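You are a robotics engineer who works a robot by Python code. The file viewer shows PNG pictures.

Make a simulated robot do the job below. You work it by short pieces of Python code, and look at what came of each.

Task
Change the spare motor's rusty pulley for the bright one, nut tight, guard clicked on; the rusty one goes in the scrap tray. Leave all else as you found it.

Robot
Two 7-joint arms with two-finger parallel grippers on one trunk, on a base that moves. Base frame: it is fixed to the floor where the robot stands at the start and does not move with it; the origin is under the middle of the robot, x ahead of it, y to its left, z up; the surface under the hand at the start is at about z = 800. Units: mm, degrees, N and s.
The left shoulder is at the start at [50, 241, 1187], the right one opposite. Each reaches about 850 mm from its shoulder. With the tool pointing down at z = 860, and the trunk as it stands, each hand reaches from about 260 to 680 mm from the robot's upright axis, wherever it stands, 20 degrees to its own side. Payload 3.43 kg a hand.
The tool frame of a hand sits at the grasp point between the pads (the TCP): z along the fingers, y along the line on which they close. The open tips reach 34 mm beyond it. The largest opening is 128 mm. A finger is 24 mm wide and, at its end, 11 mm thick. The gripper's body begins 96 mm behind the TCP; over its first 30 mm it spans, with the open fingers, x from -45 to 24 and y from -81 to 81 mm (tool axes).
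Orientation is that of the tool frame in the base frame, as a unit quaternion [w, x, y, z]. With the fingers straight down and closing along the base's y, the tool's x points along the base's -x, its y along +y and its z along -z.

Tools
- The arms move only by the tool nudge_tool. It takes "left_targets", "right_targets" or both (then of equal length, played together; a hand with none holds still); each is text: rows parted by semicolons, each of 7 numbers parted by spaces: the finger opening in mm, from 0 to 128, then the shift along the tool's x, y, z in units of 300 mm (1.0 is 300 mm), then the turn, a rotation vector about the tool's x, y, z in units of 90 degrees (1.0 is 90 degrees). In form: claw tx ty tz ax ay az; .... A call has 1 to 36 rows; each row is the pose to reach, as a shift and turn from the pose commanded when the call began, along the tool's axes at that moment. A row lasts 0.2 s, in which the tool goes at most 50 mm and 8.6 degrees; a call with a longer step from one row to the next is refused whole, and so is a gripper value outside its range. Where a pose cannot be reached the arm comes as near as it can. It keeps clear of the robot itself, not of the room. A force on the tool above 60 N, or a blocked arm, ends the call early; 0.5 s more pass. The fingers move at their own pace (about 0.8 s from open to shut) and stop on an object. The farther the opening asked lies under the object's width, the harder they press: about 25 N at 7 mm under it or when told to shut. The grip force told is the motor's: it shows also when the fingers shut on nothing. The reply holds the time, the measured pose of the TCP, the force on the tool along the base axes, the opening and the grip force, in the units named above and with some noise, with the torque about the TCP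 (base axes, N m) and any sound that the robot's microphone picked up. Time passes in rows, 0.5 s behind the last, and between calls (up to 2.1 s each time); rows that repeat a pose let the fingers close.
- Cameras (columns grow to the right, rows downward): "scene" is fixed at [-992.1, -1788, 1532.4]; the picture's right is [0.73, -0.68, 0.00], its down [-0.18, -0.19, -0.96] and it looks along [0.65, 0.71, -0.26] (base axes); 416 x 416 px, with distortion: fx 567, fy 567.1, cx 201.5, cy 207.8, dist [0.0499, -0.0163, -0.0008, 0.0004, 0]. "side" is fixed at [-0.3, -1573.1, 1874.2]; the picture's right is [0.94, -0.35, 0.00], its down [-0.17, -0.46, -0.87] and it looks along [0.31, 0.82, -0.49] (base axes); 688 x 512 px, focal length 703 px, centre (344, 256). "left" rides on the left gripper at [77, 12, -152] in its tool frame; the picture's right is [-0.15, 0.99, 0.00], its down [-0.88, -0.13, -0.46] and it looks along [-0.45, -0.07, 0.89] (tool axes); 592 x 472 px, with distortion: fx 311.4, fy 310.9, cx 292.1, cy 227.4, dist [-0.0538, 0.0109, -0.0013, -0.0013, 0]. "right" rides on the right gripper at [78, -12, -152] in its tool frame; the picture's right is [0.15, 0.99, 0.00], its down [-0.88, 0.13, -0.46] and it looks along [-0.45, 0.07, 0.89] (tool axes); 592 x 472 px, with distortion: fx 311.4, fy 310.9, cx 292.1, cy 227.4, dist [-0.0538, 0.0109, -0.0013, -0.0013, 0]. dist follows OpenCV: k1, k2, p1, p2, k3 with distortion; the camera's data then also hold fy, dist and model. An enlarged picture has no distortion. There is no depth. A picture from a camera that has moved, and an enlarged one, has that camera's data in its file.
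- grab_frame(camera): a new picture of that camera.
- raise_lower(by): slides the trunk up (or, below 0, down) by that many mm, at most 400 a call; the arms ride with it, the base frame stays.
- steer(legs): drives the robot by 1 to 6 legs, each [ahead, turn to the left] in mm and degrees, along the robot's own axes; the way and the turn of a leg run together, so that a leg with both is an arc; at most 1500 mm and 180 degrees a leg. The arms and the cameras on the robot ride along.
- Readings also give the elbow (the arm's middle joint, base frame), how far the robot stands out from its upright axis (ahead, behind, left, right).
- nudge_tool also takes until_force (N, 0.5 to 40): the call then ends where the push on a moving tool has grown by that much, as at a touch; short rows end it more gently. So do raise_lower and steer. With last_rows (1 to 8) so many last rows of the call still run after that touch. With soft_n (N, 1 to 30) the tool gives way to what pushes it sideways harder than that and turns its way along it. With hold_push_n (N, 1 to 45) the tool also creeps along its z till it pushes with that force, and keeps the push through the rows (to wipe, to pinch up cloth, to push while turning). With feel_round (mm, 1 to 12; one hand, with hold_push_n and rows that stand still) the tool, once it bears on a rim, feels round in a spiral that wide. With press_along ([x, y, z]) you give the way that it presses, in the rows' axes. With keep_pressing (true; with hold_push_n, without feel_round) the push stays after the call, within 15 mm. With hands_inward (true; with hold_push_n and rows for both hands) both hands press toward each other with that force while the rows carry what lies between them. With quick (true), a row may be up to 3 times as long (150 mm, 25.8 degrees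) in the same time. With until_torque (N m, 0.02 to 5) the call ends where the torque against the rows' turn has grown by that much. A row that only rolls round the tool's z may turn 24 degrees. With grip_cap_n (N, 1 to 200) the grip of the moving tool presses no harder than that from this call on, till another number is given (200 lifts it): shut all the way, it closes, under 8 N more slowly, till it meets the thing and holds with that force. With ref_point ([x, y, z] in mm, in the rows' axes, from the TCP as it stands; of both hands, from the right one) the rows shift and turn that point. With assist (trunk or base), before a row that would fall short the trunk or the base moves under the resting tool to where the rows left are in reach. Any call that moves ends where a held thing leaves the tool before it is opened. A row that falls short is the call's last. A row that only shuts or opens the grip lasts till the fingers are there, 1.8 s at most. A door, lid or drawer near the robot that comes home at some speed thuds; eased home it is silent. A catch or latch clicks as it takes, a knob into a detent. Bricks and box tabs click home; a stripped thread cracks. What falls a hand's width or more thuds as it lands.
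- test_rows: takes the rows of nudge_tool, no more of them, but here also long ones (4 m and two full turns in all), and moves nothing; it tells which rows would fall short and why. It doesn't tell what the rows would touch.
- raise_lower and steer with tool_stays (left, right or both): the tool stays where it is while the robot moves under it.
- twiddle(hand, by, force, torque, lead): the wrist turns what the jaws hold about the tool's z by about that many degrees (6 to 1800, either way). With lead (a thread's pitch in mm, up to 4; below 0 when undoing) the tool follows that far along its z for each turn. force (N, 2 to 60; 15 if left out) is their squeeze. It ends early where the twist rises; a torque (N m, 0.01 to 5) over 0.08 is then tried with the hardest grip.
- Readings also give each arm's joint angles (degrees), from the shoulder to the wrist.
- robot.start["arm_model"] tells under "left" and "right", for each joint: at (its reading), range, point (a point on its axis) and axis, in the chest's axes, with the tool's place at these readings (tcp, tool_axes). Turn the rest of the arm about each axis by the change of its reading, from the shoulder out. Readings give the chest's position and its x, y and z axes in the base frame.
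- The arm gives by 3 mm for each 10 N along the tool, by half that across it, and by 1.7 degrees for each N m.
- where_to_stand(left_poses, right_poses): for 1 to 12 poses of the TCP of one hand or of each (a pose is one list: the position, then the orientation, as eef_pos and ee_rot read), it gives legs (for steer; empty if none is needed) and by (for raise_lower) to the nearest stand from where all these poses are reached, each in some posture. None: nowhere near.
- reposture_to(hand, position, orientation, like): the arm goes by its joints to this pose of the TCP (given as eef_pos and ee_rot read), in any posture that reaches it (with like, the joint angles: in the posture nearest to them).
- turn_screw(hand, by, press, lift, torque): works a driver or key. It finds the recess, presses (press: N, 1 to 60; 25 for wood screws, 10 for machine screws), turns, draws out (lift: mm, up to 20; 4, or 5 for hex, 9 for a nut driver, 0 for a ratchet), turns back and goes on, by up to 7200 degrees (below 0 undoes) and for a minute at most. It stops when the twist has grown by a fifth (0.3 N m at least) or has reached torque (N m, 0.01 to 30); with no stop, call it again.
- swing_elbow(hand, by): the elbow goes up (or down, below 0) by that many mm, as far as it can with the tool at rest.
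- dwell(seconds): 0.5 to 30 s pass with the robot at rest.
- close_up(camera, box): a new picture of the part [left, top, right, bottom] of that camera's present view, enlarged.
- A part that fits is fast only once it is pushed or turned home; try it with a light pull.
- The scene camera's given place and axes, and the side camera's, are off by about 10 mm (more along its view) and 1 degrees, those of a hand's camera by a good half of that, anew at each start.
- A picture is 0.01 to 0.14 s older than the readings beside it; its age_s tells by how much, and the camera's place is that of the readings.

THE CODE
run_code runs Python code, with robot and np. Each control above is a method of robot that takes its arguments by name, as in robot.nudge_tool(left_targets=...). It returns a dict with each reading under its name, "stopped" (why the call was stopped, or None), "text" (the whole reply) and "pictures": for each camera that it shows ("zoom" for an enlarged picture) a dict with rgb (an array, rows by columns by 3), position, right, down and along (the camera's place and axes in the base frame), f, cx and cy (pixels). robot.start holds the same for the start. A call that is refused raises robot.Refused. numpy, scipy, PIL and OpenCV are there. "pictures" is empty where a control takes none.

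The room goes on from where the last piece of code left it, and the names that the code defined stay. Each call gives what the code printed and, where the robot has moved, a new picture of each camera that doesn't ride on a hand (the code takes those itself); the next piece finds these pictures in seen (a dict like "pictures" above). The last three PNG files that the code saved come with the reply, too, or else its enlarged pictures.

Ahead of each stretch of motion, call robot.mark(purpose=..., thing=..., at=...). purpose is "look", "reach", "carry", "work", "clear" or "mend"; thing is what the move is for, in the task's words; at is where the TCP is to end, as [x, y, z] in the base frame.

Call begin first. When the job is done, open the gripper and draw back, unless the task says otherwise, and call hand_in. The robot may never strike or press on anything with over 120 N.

Request:
begin()

```text
The code runs in /workdir/runs/start0.
t: 0.0
left_eef_pos: [477.6, 268.8, 1108.7]
left_ee_rot: [0.0, -0.001, 1.0, -0.001]
left_force: [0.4, 0.4, 0.7]
left_wrist_torque: [0.04, -0.03, -0.02]
left_gripper_width: 128.1
left_gripper_force: 0.0
left_joint angles: [108.0, 48.0, -86.8, 90.9, -77.3, 106.1, -134.9]
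left_elbow: [262.0, 457.7, 1256.6]
right_eef_pos: [419.9, -130.8, 1119.5]
right_ee_rot: [0.0, -0.001, 1.0, 0.0]
right_force: [-0.1, 0.6, -0.9]
right_wrist_torque: [0.02, 0.04, -0.01]
right_gripper_width: 127.9
right_gripper_force: 0.0
right_joint angles: [96.0, 30.8, -66.3, 100.5, -79.2, 115.2, -106.8]
right_elbow: [327.5, -386.6, 1223.5]
trunk travel left (down, up): [-359.0, 42.0]
robot x, y, heading: [-0.2, -1.2, 0.3]
stands out: [526.0, 280.0, 522.0, 453.0]
chest position: [-0.0, 0.3, 1188.3]
chest axes: [[1.0, 0.0, 0.0], [0.0, 1.0, 0.0], [0.0, 0.0, 1.0]]
at 0 s; pictures: scene, side
```

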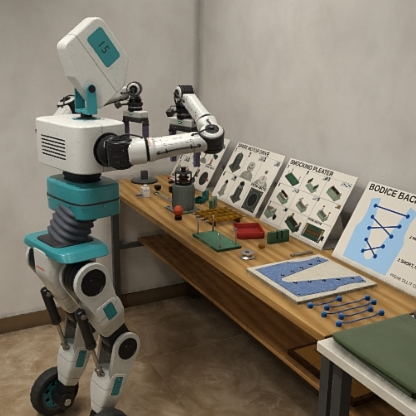

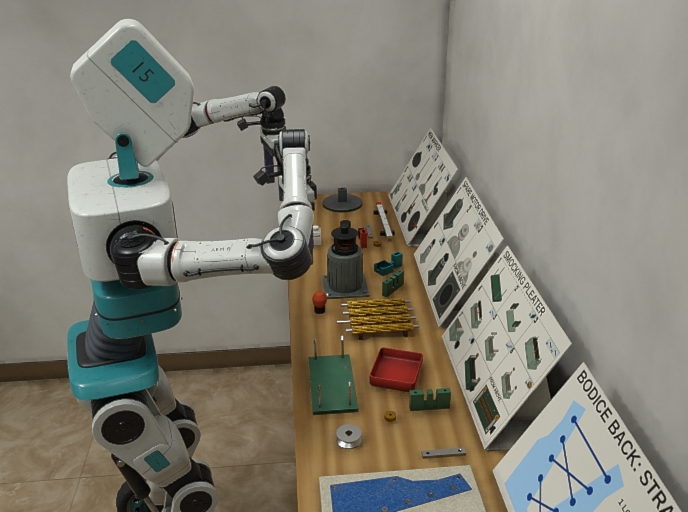

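```python
from PIL import Image
import json
def save(p,name,scale=1):
    im=Image.fromarray(np.asarray(p['rgb']).astype(np.uint8))
    if scale!=1: im=im.resize((int(im.width*scale),int(im.height*scale)),Image.LANCZOS)
    im.save(name)
print(robot.start.keys())
print(robot.start['arm_model'])
l=robot.grab_frame(camera='left'); r=robot.grab_frame(camera='right')
print(l['text'])
print({k:v for k,v in l['pictures']['left'].items() if k!='rgb'})
save(l['pictures']['left'],'l.png',2); save(r['pictures']['right'],'r.png',2)
z=robot.close_up(camera='side',box=[290,180,440,330]); save(z['pictures']['zoom'],'z.png')
print({k:v for k,v in z['pictures']['zoom'].items() if k!='rgb'}, z['pictures']['zoom']['rgb'].shape)
```

```text
dict_keys(['stopped', 'text', 't', 'left_eef_pos', 'left_ee_rot', 'left_force', 'left_wrist_torque', 'left_gripper_width', 'left_gripper_force', 'left_joint angles', 'left_elbow', 'right_eef_pos', 'right_ee_rot', 'right_force', 'right_wrist_torque', 'right_gripper_width', 'right_gripper_force', 'right_joint angles', 'right_elbow', 'trunk travel left (down, up)', 'robot x, y, heading', 'stands out', 'chest position', 'chest axes', 'pictures', 'arm_model'])
{'left': {'at': [107.98, 48.01, -86.84, 90.93, -77.3, 106.12, -134.86], 'range': [[-66.0, 170.0], [-23.0, 147.0], [-147.0, 147.0], [2.0, 144.0], [-164.0, 164.0], [-115.0, 115.0], [-172.0, 172.0]], 'point': [[50.0, 176.8, 0.0], [50.0, 241.2, 0.0], [109.2, 310.3, 19.2], [261.0, 458.2, 69.6], [339.1, 407.6, 100.5], [477.6, 268.9, 157.3], [477.6, 268.9, 102.3]], 'axis': [[0.0, -1.0, 0.0], [-0.3086, 0.0, 0.9512], [-0.6363, -0.7433, -0.2065], [0.3471, -0.0368, -0.9371], [-0.6786, 0.6799, -0.2781], [0.7078, 0.7064, -0.0002], [-0.0002, 0.0004, 1.0]], 'slides': [False, False, False, False, False, False, False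], 'tcp': [477.6, 268.8, -78.7], 'tool_axes': [[-1.0, -0.0014, -0.0002], [-0.0014, 1.0, -0.0004], [0.0002, -0.0004, -1.0]]}, 'right': {'at': [95.95, 30.84, -66.27, 100.5, -79.22, 115.16, -106.85], 'range': [[-66.0, 170.0], [-23.0, 147.0], [-147.0, 147.0], [2.0, 144.0], [-164.0, 164.0], [-115.0, 115.0], [-172.0, 172.0]], 'point': [[50.0, -176.7, 0.0], [50.0, -241.1, 0.0], [129.4, -288.8, 8.3], [323.2, -384.4, 36.6], [366.8, -308.4, 80.8], [420.3, -131.7, 167.5], [420.3, -131.7, 112.5]], 'axis': [[0.0, -1.0, 0.0], [0.1037, 0.0, -0.9946], [0.854, -0.5126, 0.0891], [-0.3001, -0.3455, 0.8891], [0.2624, 0.8663, 0.4252], [-0.9571, 0.2899, 0.0], [0.0, 0.0, -1.0]], 'slides': [False, False, False, False, False, False, False], 'tcp': [420.3, -131.7, -68.5], 'tool_axes': [[-1.0, 0.0001, 0.0], [0.0001, 1.0, 0.0], [0.0, 0.0, -1.0]]}}
taken
{'position': array([ 399.9,  280.5, 1261.3]), 'right': array([0.1444, 0.9895, 0.0013]), 'down': array([ 0.8802, -0.129 ,  0.4567]), 'along': array([ 0.4521, -0.0647, -0.8896]), 'f': 311.4, 'cx': 292.1, 'cy': 227.4, 'fy': 310.9, 'dist': array([-0.0538,  0.0109, -0.0013, -0.0013,  0.    ]), 'model': 'radial', 'age_s': 0.081}
{'position': array([-3.0000e-01, -1.5731e+03,  1.8742e+03]), 'right': array([ 0.937 , -0.3494,  0.    ]), 'down': array([-0.17  , -0.4559, -0.8736]), 'along': array([ 0.3053,  0.8186, -0.4866]), 'f': 2400.8, 'cx': 272.3, 'cy': 259.4, 'age_s': 0.087} (512, 688, 3)
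at 0 s; pictures: l.png, r.png, z.png
```

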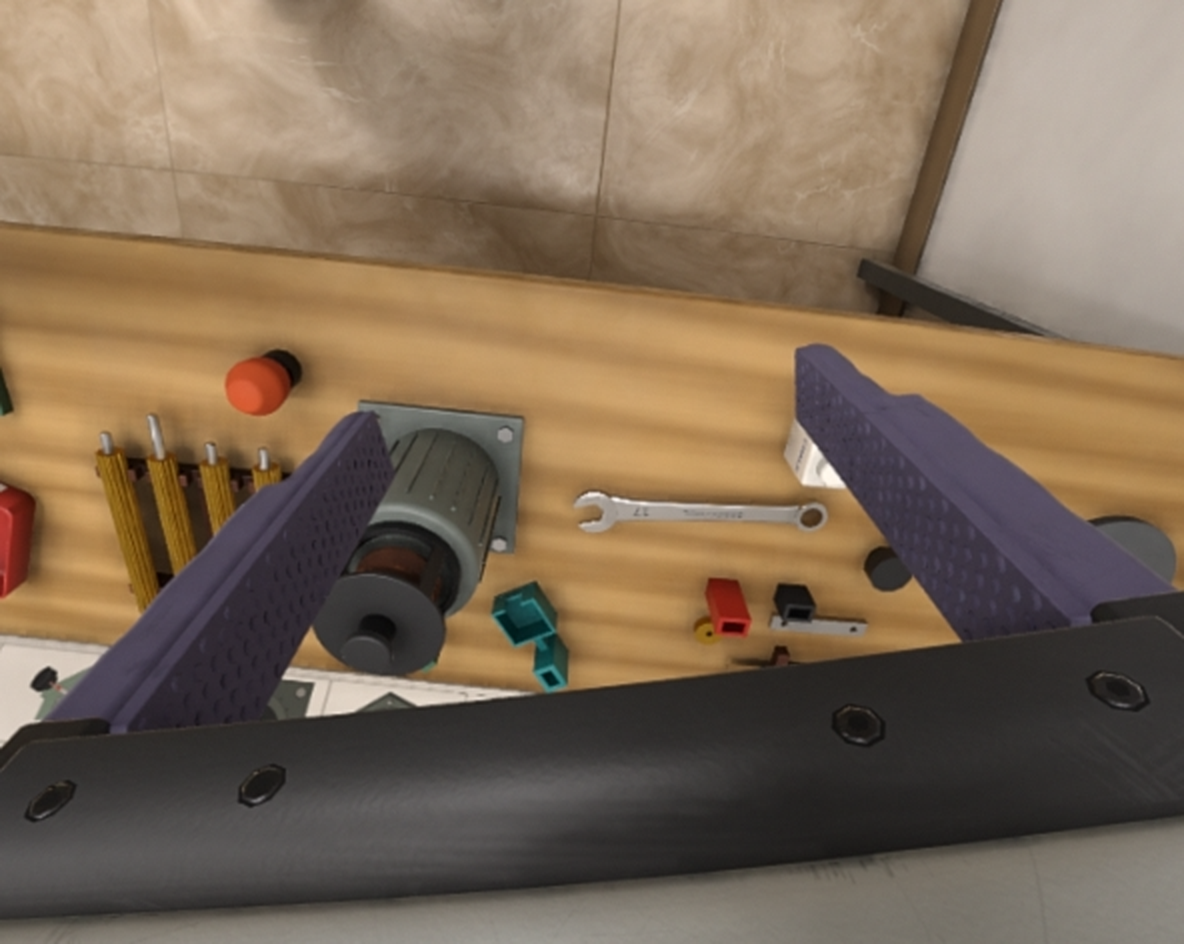

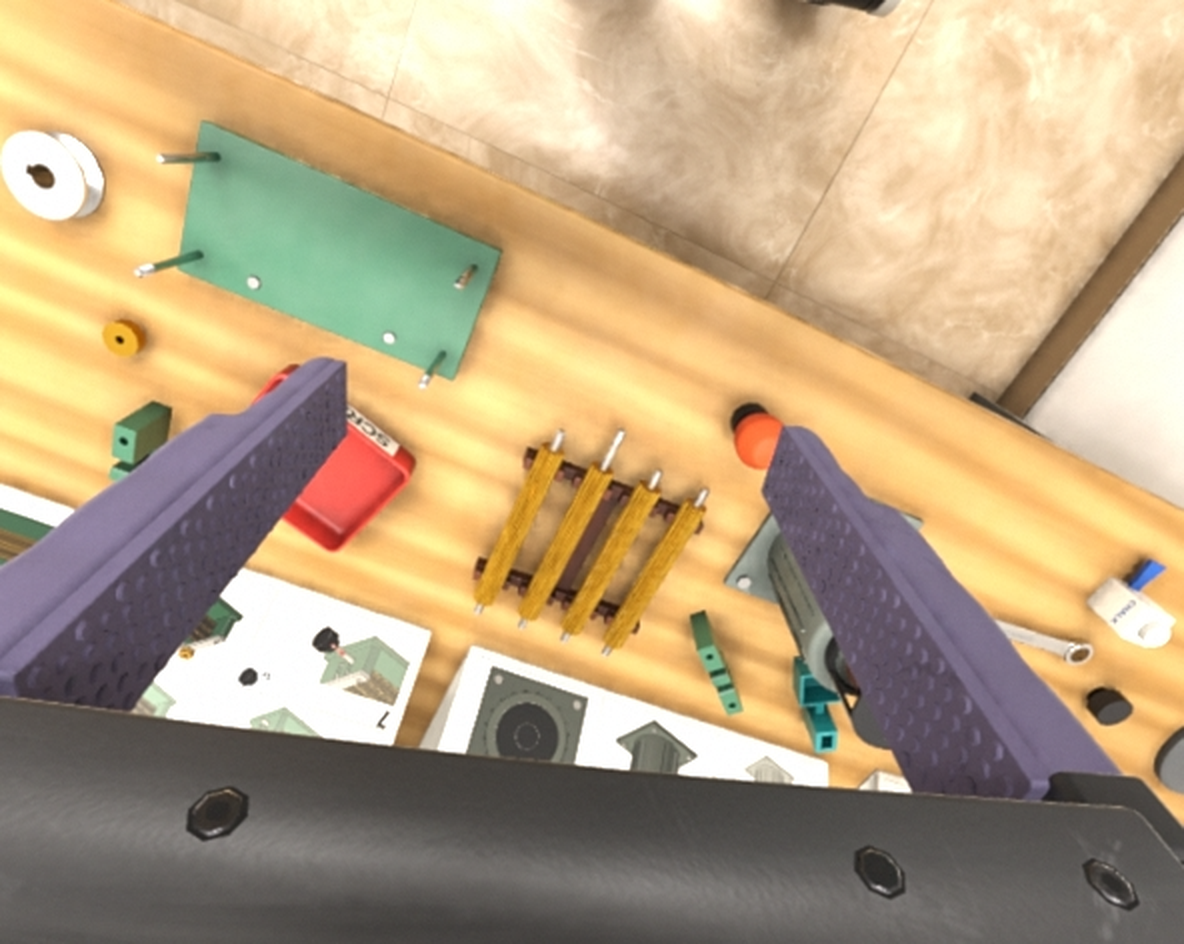

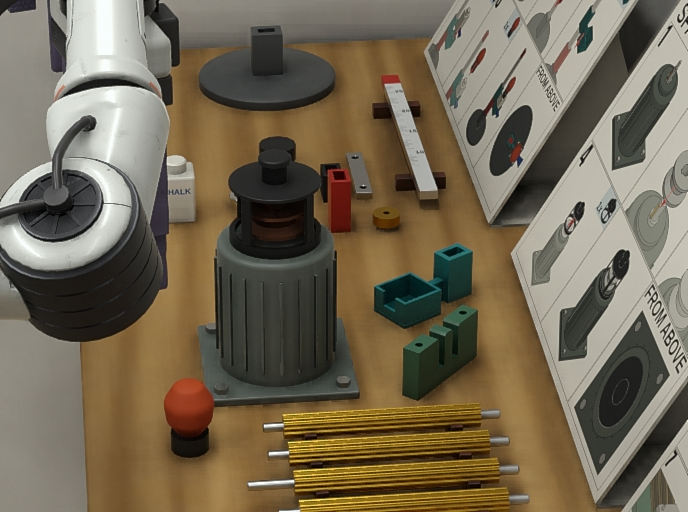

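```python
L0=l['pictures']['left']; R0=r['pictures']['right']
def cu(cam,box,name,scale=1):
    z=robot.close_up(camera=cam,box=box)['pictures']['zoom']; save(z,name,scale); return z
za=cu('side',[405,170,510,330],'a.png',2)
zb=cu('scene',[205,135,290,220],'b.png',2)
zc=cu('side',[315,210,375,270],'c.png',2)
```

```text
at 0 s; pictures: a.png, b.png, c.png
```

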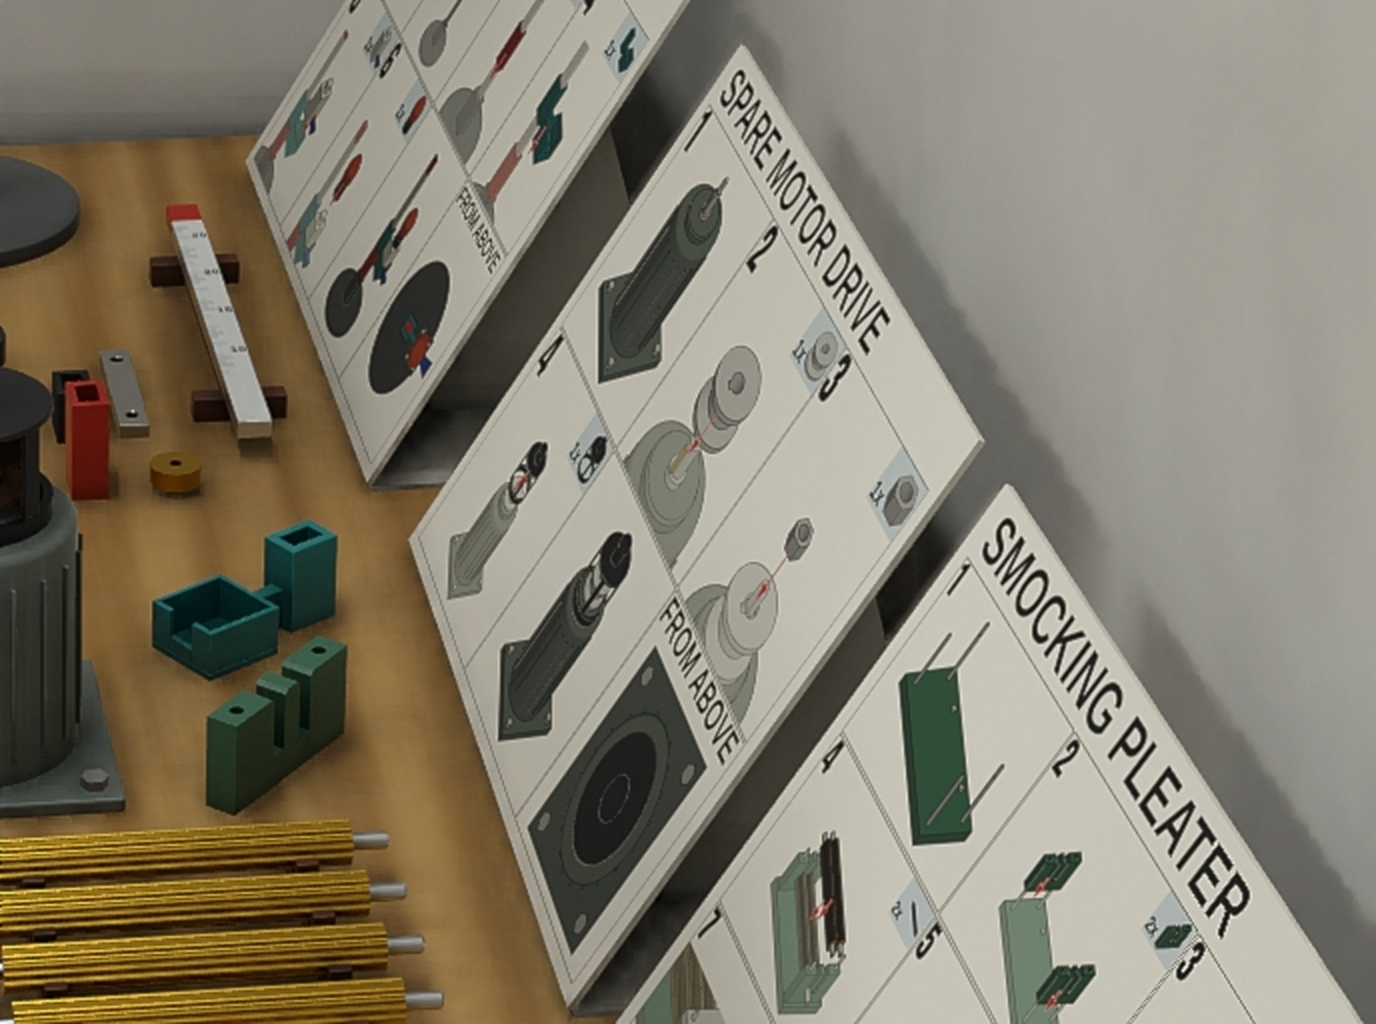

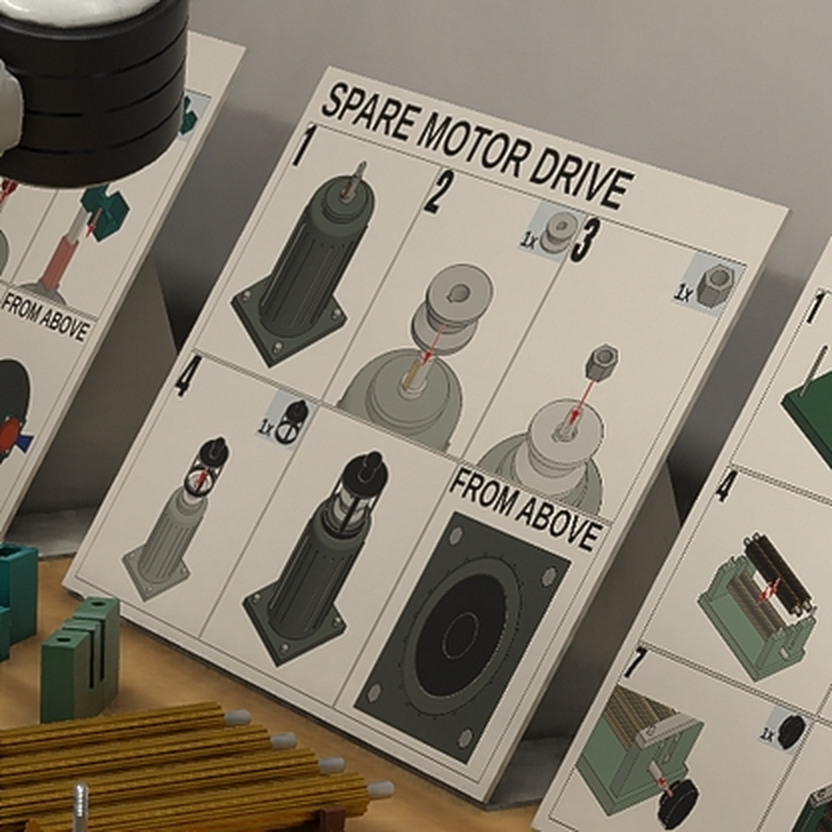

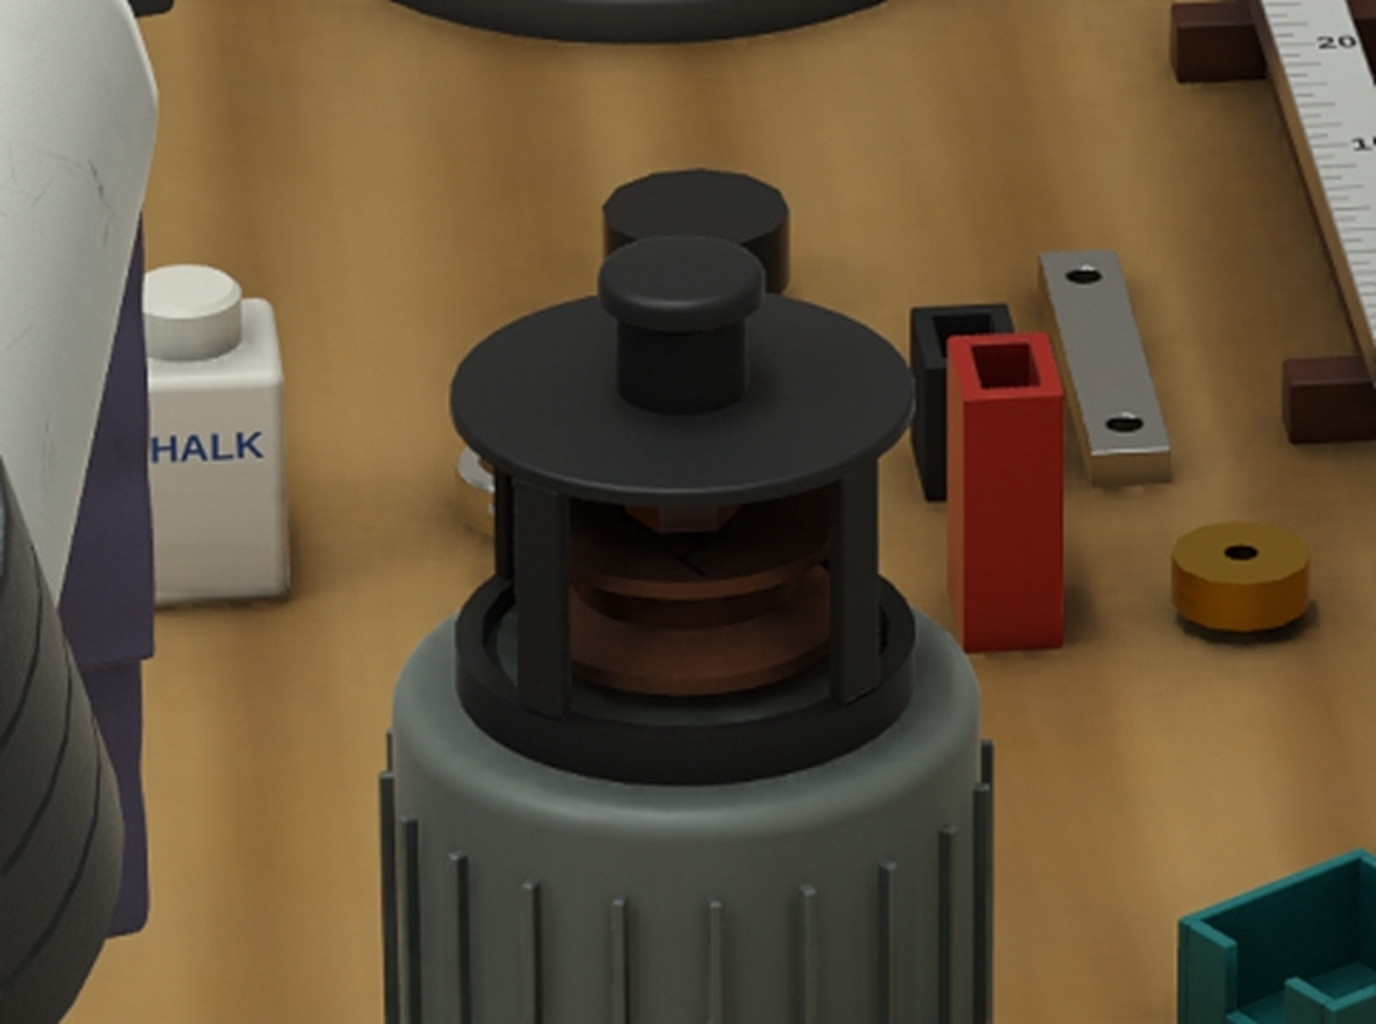

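```python
za=cu('scene',[235,150,285,195],'a.png',3)
zb=cu('scene',[210,170,260,210],'b.png',3)
zc=cu('side',[435,205,495,290],'c.png',2)
```

```text
at 0 s; pictures: a.png, b.png, c.png
```

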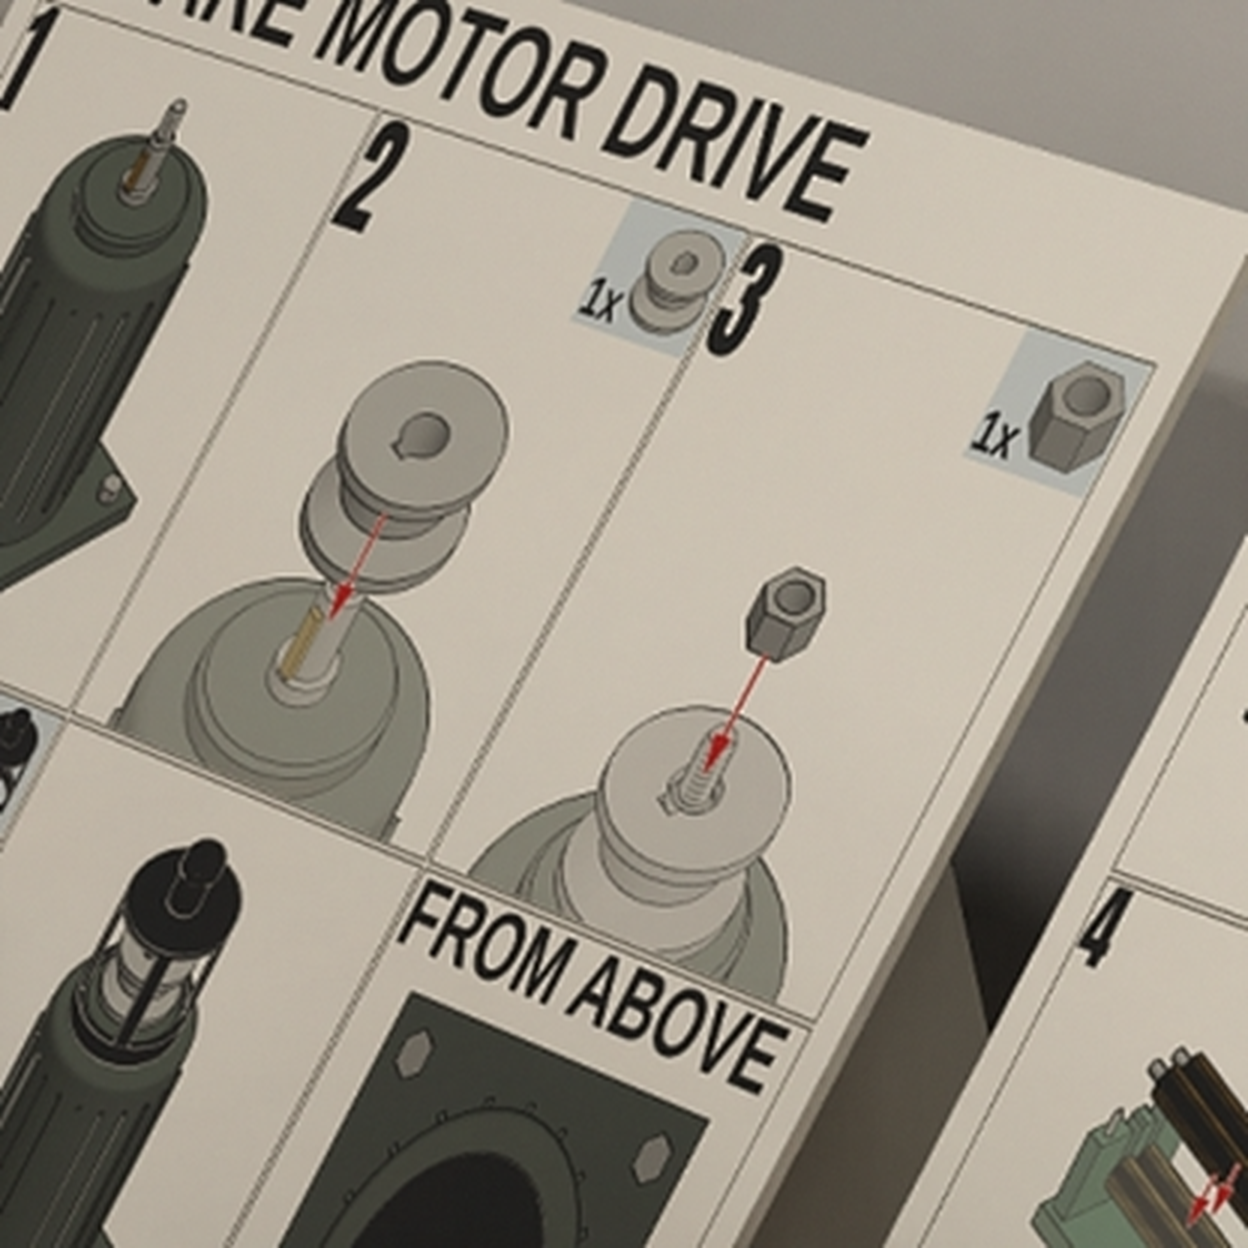

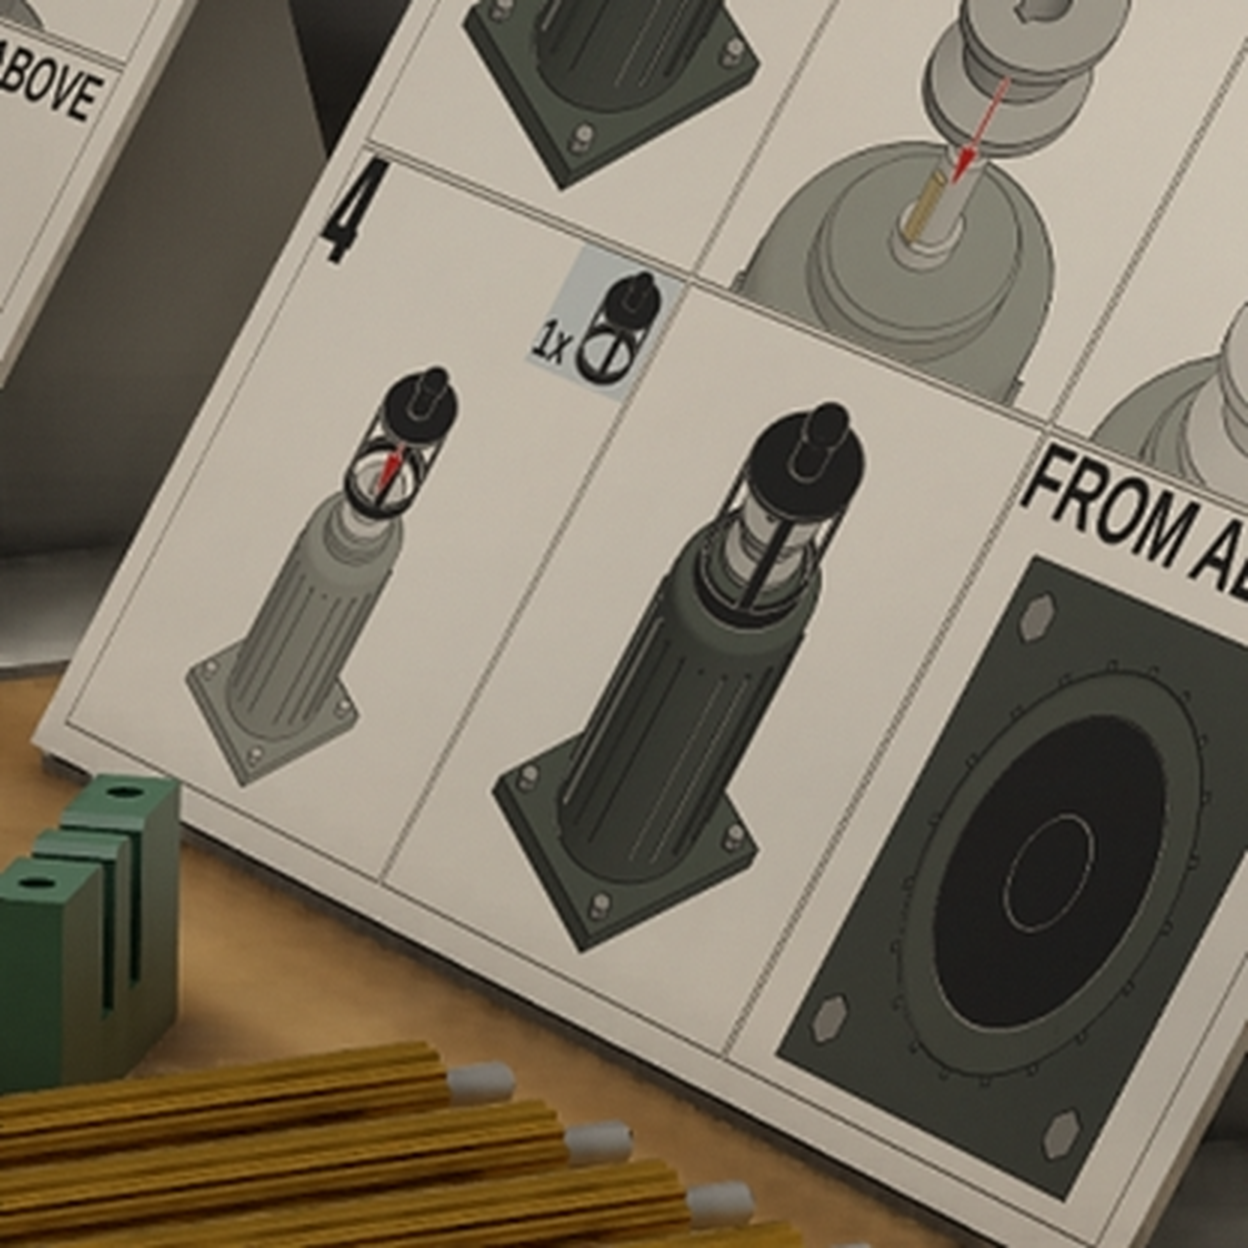

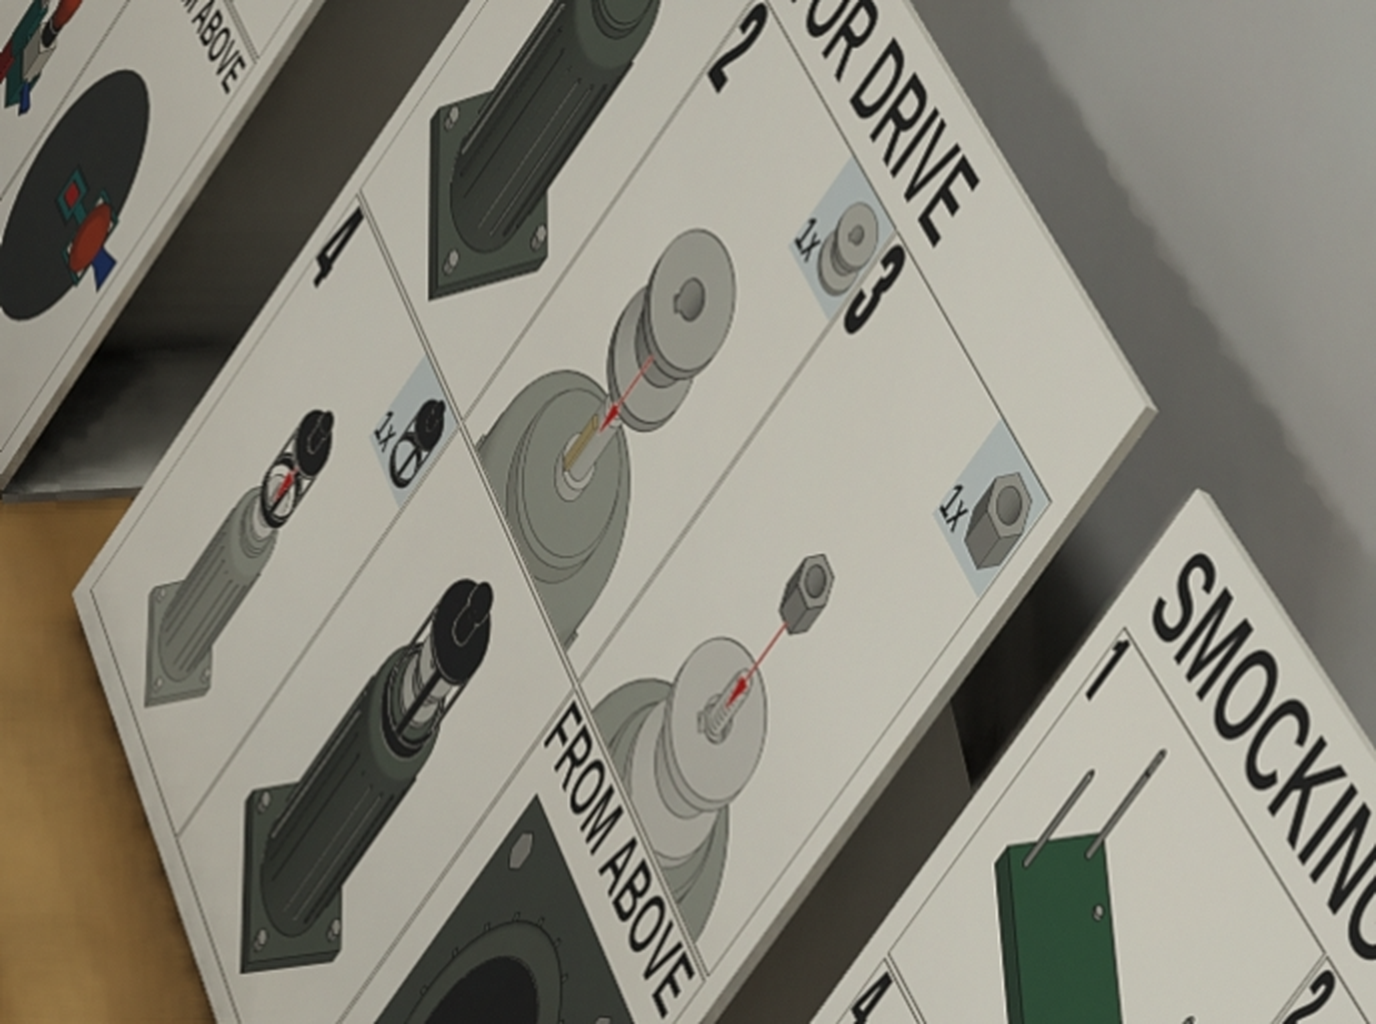

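```python
zl1=cu('left',[140,190,290,350],'a.png',2)
zl2=cu('left',[275,200,425,320],'b.png',2)
zr1=cu('right',[0,50,80,130],'c.png',2)
```

```text
at 0 s; pictures: a.png, b.png, c.png
```

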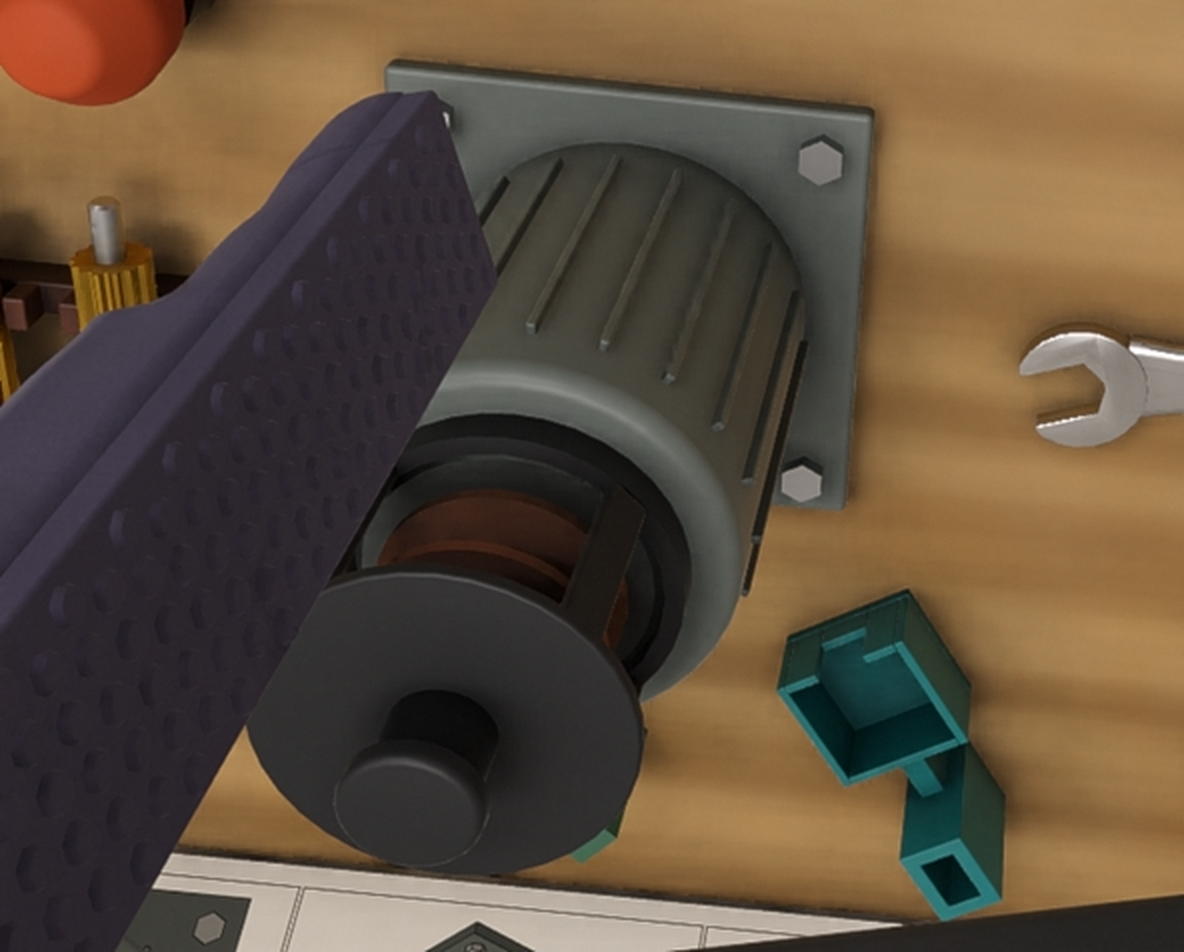

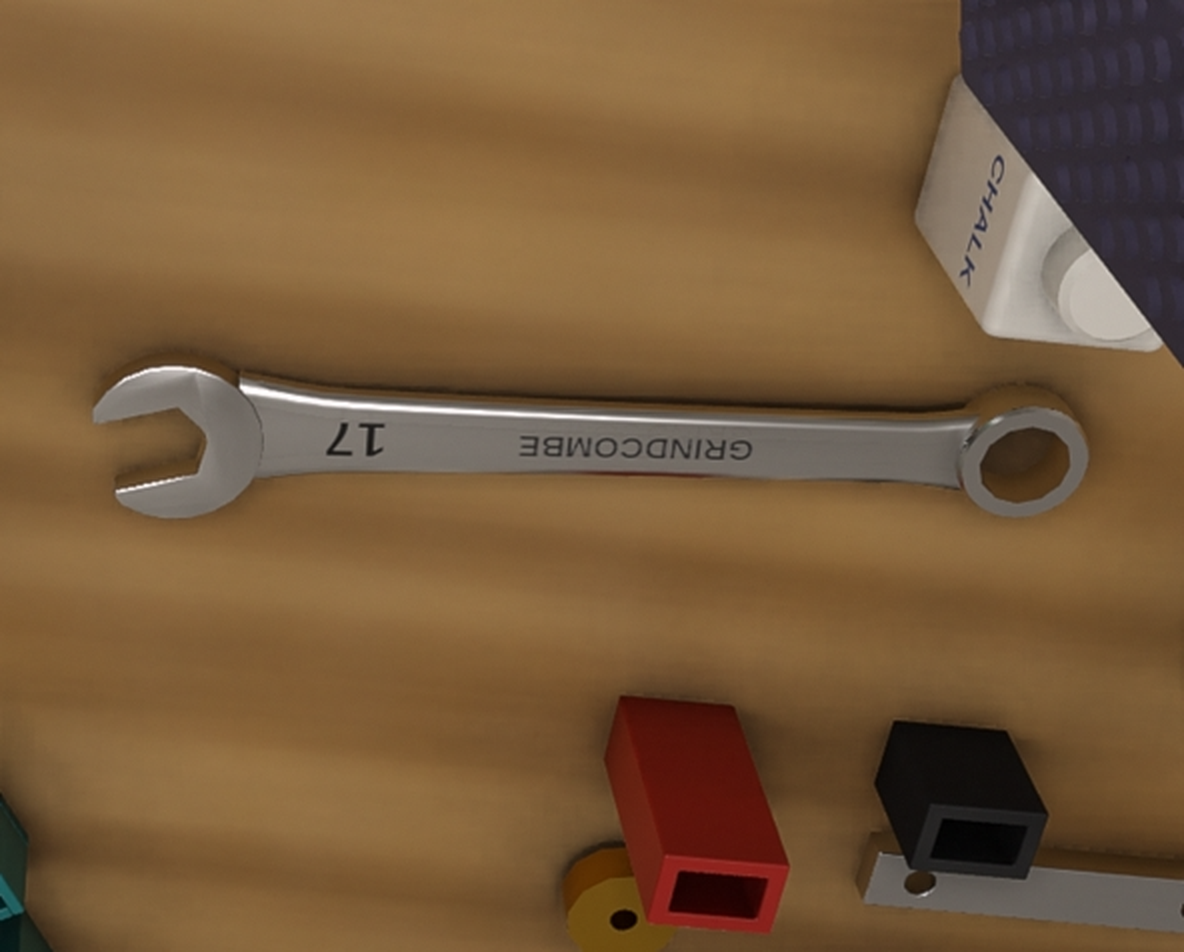

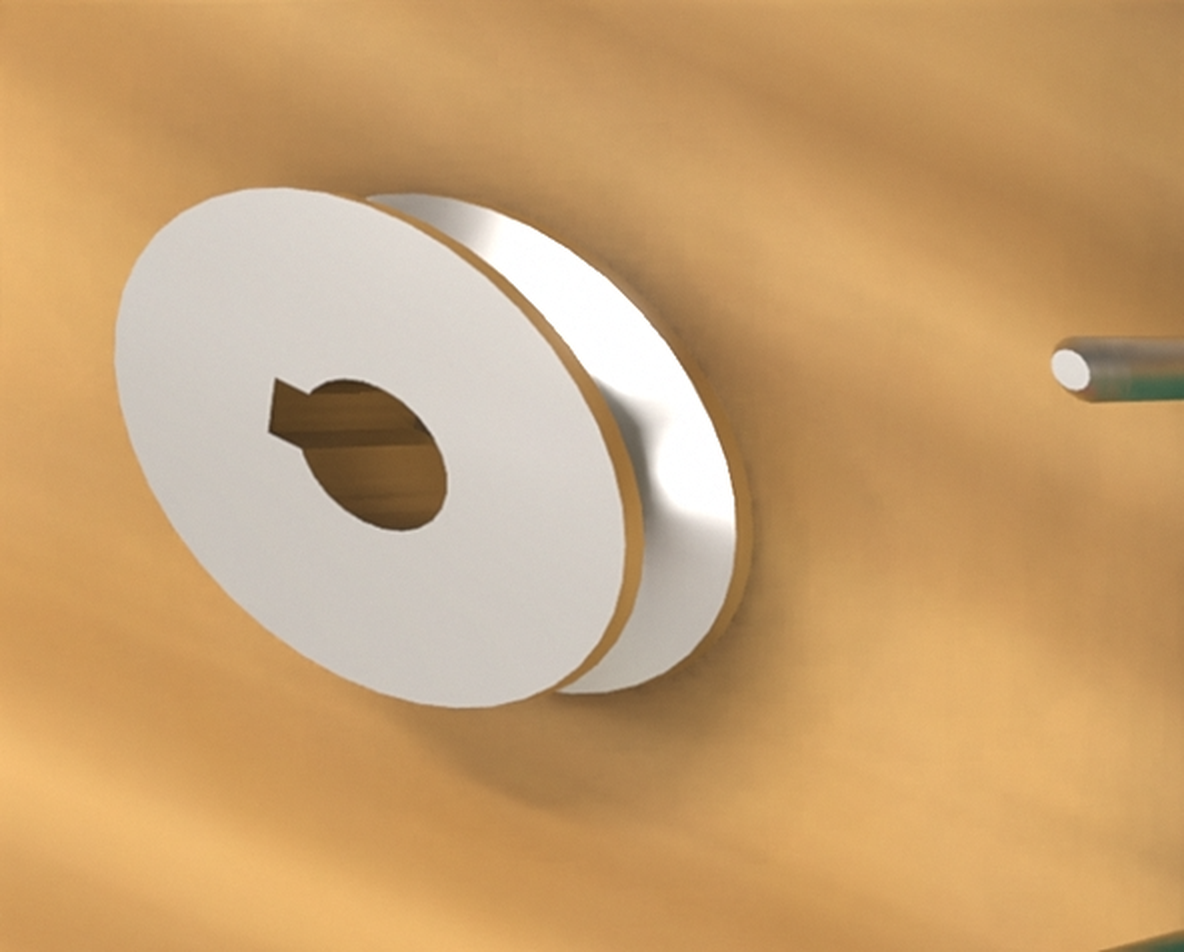

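```python
import cv2
from scipy.spatial.transform import Rotation as Rot, Slerp
from scipy.optimize import least_squares
np.set_printoptions(precision=2,suppress=True,linewidth=160)
def ray(p,u,v,s=1):
    u=(u+0.5)/s-0.5; v=(v+0.5)/s-0.5
    fx=p['f']; fy=p.get('fy',fx)
    if 'dist' in p and p['dist'] is not None:
        K=np.array([[fx,0,p['cx']],[0,fy,p['cy']],[0,0,1.]])
        x,y=cv2.undistortPoints(np.array([[[u,v]]],float),K,np.array(p['dist'],float))[0,0]
    else: x=(u-p['cx'])/fx; y=(v-p['cy'])/fy
    d=x*np.array(p['right'])+y*np.array(p['down'])+np.array(p['along'])
    return np.array(p['position'],float), d/np.linalg.norm(d)
def onz(p,u,v,z,s=1):
    o,d=ray(p,u,v,s); return o+d*(z-o[2])/d[2]
def tri(rays):
    A=np.zeros((3,3));b=np.zeros(3)
    for o,d in rays:
        M=np.eye(3)-np.outer(d,d);A+=M;b+=M@o
    X=np.linalg.solve(A,b)
    return X,[round(float(np.linalg.norm(np.cross(X-o,d))),1) for o,d in rays]
def proj(p,X,s=1):
    X=np.atleast_2d(X)-np.array(p['position'])
    x=X@np.array(p['right']);y=X@np.array(p['down']);z=X@np.array(p['along'])
    x=x/z;y=y/z
    if 'dist' in p and p['dist'] is not None:
        k1,k2,p1,p2,k3=p['dist'];r2=x*x+y*y;k=1+k1*r2+k2*r2*r2
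        x,y=x*k+2*p1*x*y+p2*(r2+2*x*x),y*k+p1*(r2+2*y*y)+2*p2*x*y
    return (np.stack([x*p['f']+p['cx'],y*p.get('fy',p['f'])+p['cy']],1)+0.5)*s-0.5
zs1=cu('side',[315,210,375,270],'c.png',2)
print('knob top',tri([ray(zs1,682,275,2),ray(zl1,410,808,2)]))
print('disc',tri([ray(zs1,682,391,2),ray(zl1,446,722,2)]))
print('red tube top',tri([ray(zs1,1004,366,2),ray(zl2,718,894,2)]))
print('brass top',tri([ray(zs1,1241,552,2),ray(zl2,623,919,2)]))
print('bar hole',tri([ray(zs1,1125,423,2),ray(zl2,920,883,2)]))
for n,(u,v) in dict(jaw=(160,450),ring=(1025,462)).items(): print(n,onz(zl2,u,v,808,2))
print('bright',onz(zr1,375,455,825,2))
for n,(u,v) in dict(c1=(390,63),c2=(873,110),c3=(843,508),b1=(820,162),b2=(801,483)).items(): print(n,onz(zl1,u,v,808,2))
zs2=cu('side',[300,340,460,470],'a.png',2)
zs3=cu('scene',[160,160,210,225],'b.png',3)
zs4=cu('side',[305,245,405,325],'c.png',2)
```

```text
knob top (array([640.61, 112.51, 979.66]), [14.3, 14.3])
disc (array([640.54, 113.05, 956.41]), [13.3, 13.3])
red tube top (array([800.18, 356.55, 820.41]), [17.4, 17.4])
brass top (array([844.07, 339.5 , 779.82]), [17.5, 17.5])
bar hole (array([851.88, 417.37, 769.78]), [18.1, 18.1])
jaw [688.44 244.93 808.  ]
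ring [719.47 434.64 808.  ]
bright [ 412.67 -501.14  825.  ]
c1 [557.35  79.   808.  ]
c2 [589.66 204.67 808.  ]
c3 [718.5  170.65 808.  ]
b1 [602.91 187.26 808.  ]
b2 [707.55 159.88 808.  ]
at 0 s; pictures: a.png, b.png, c.png
```

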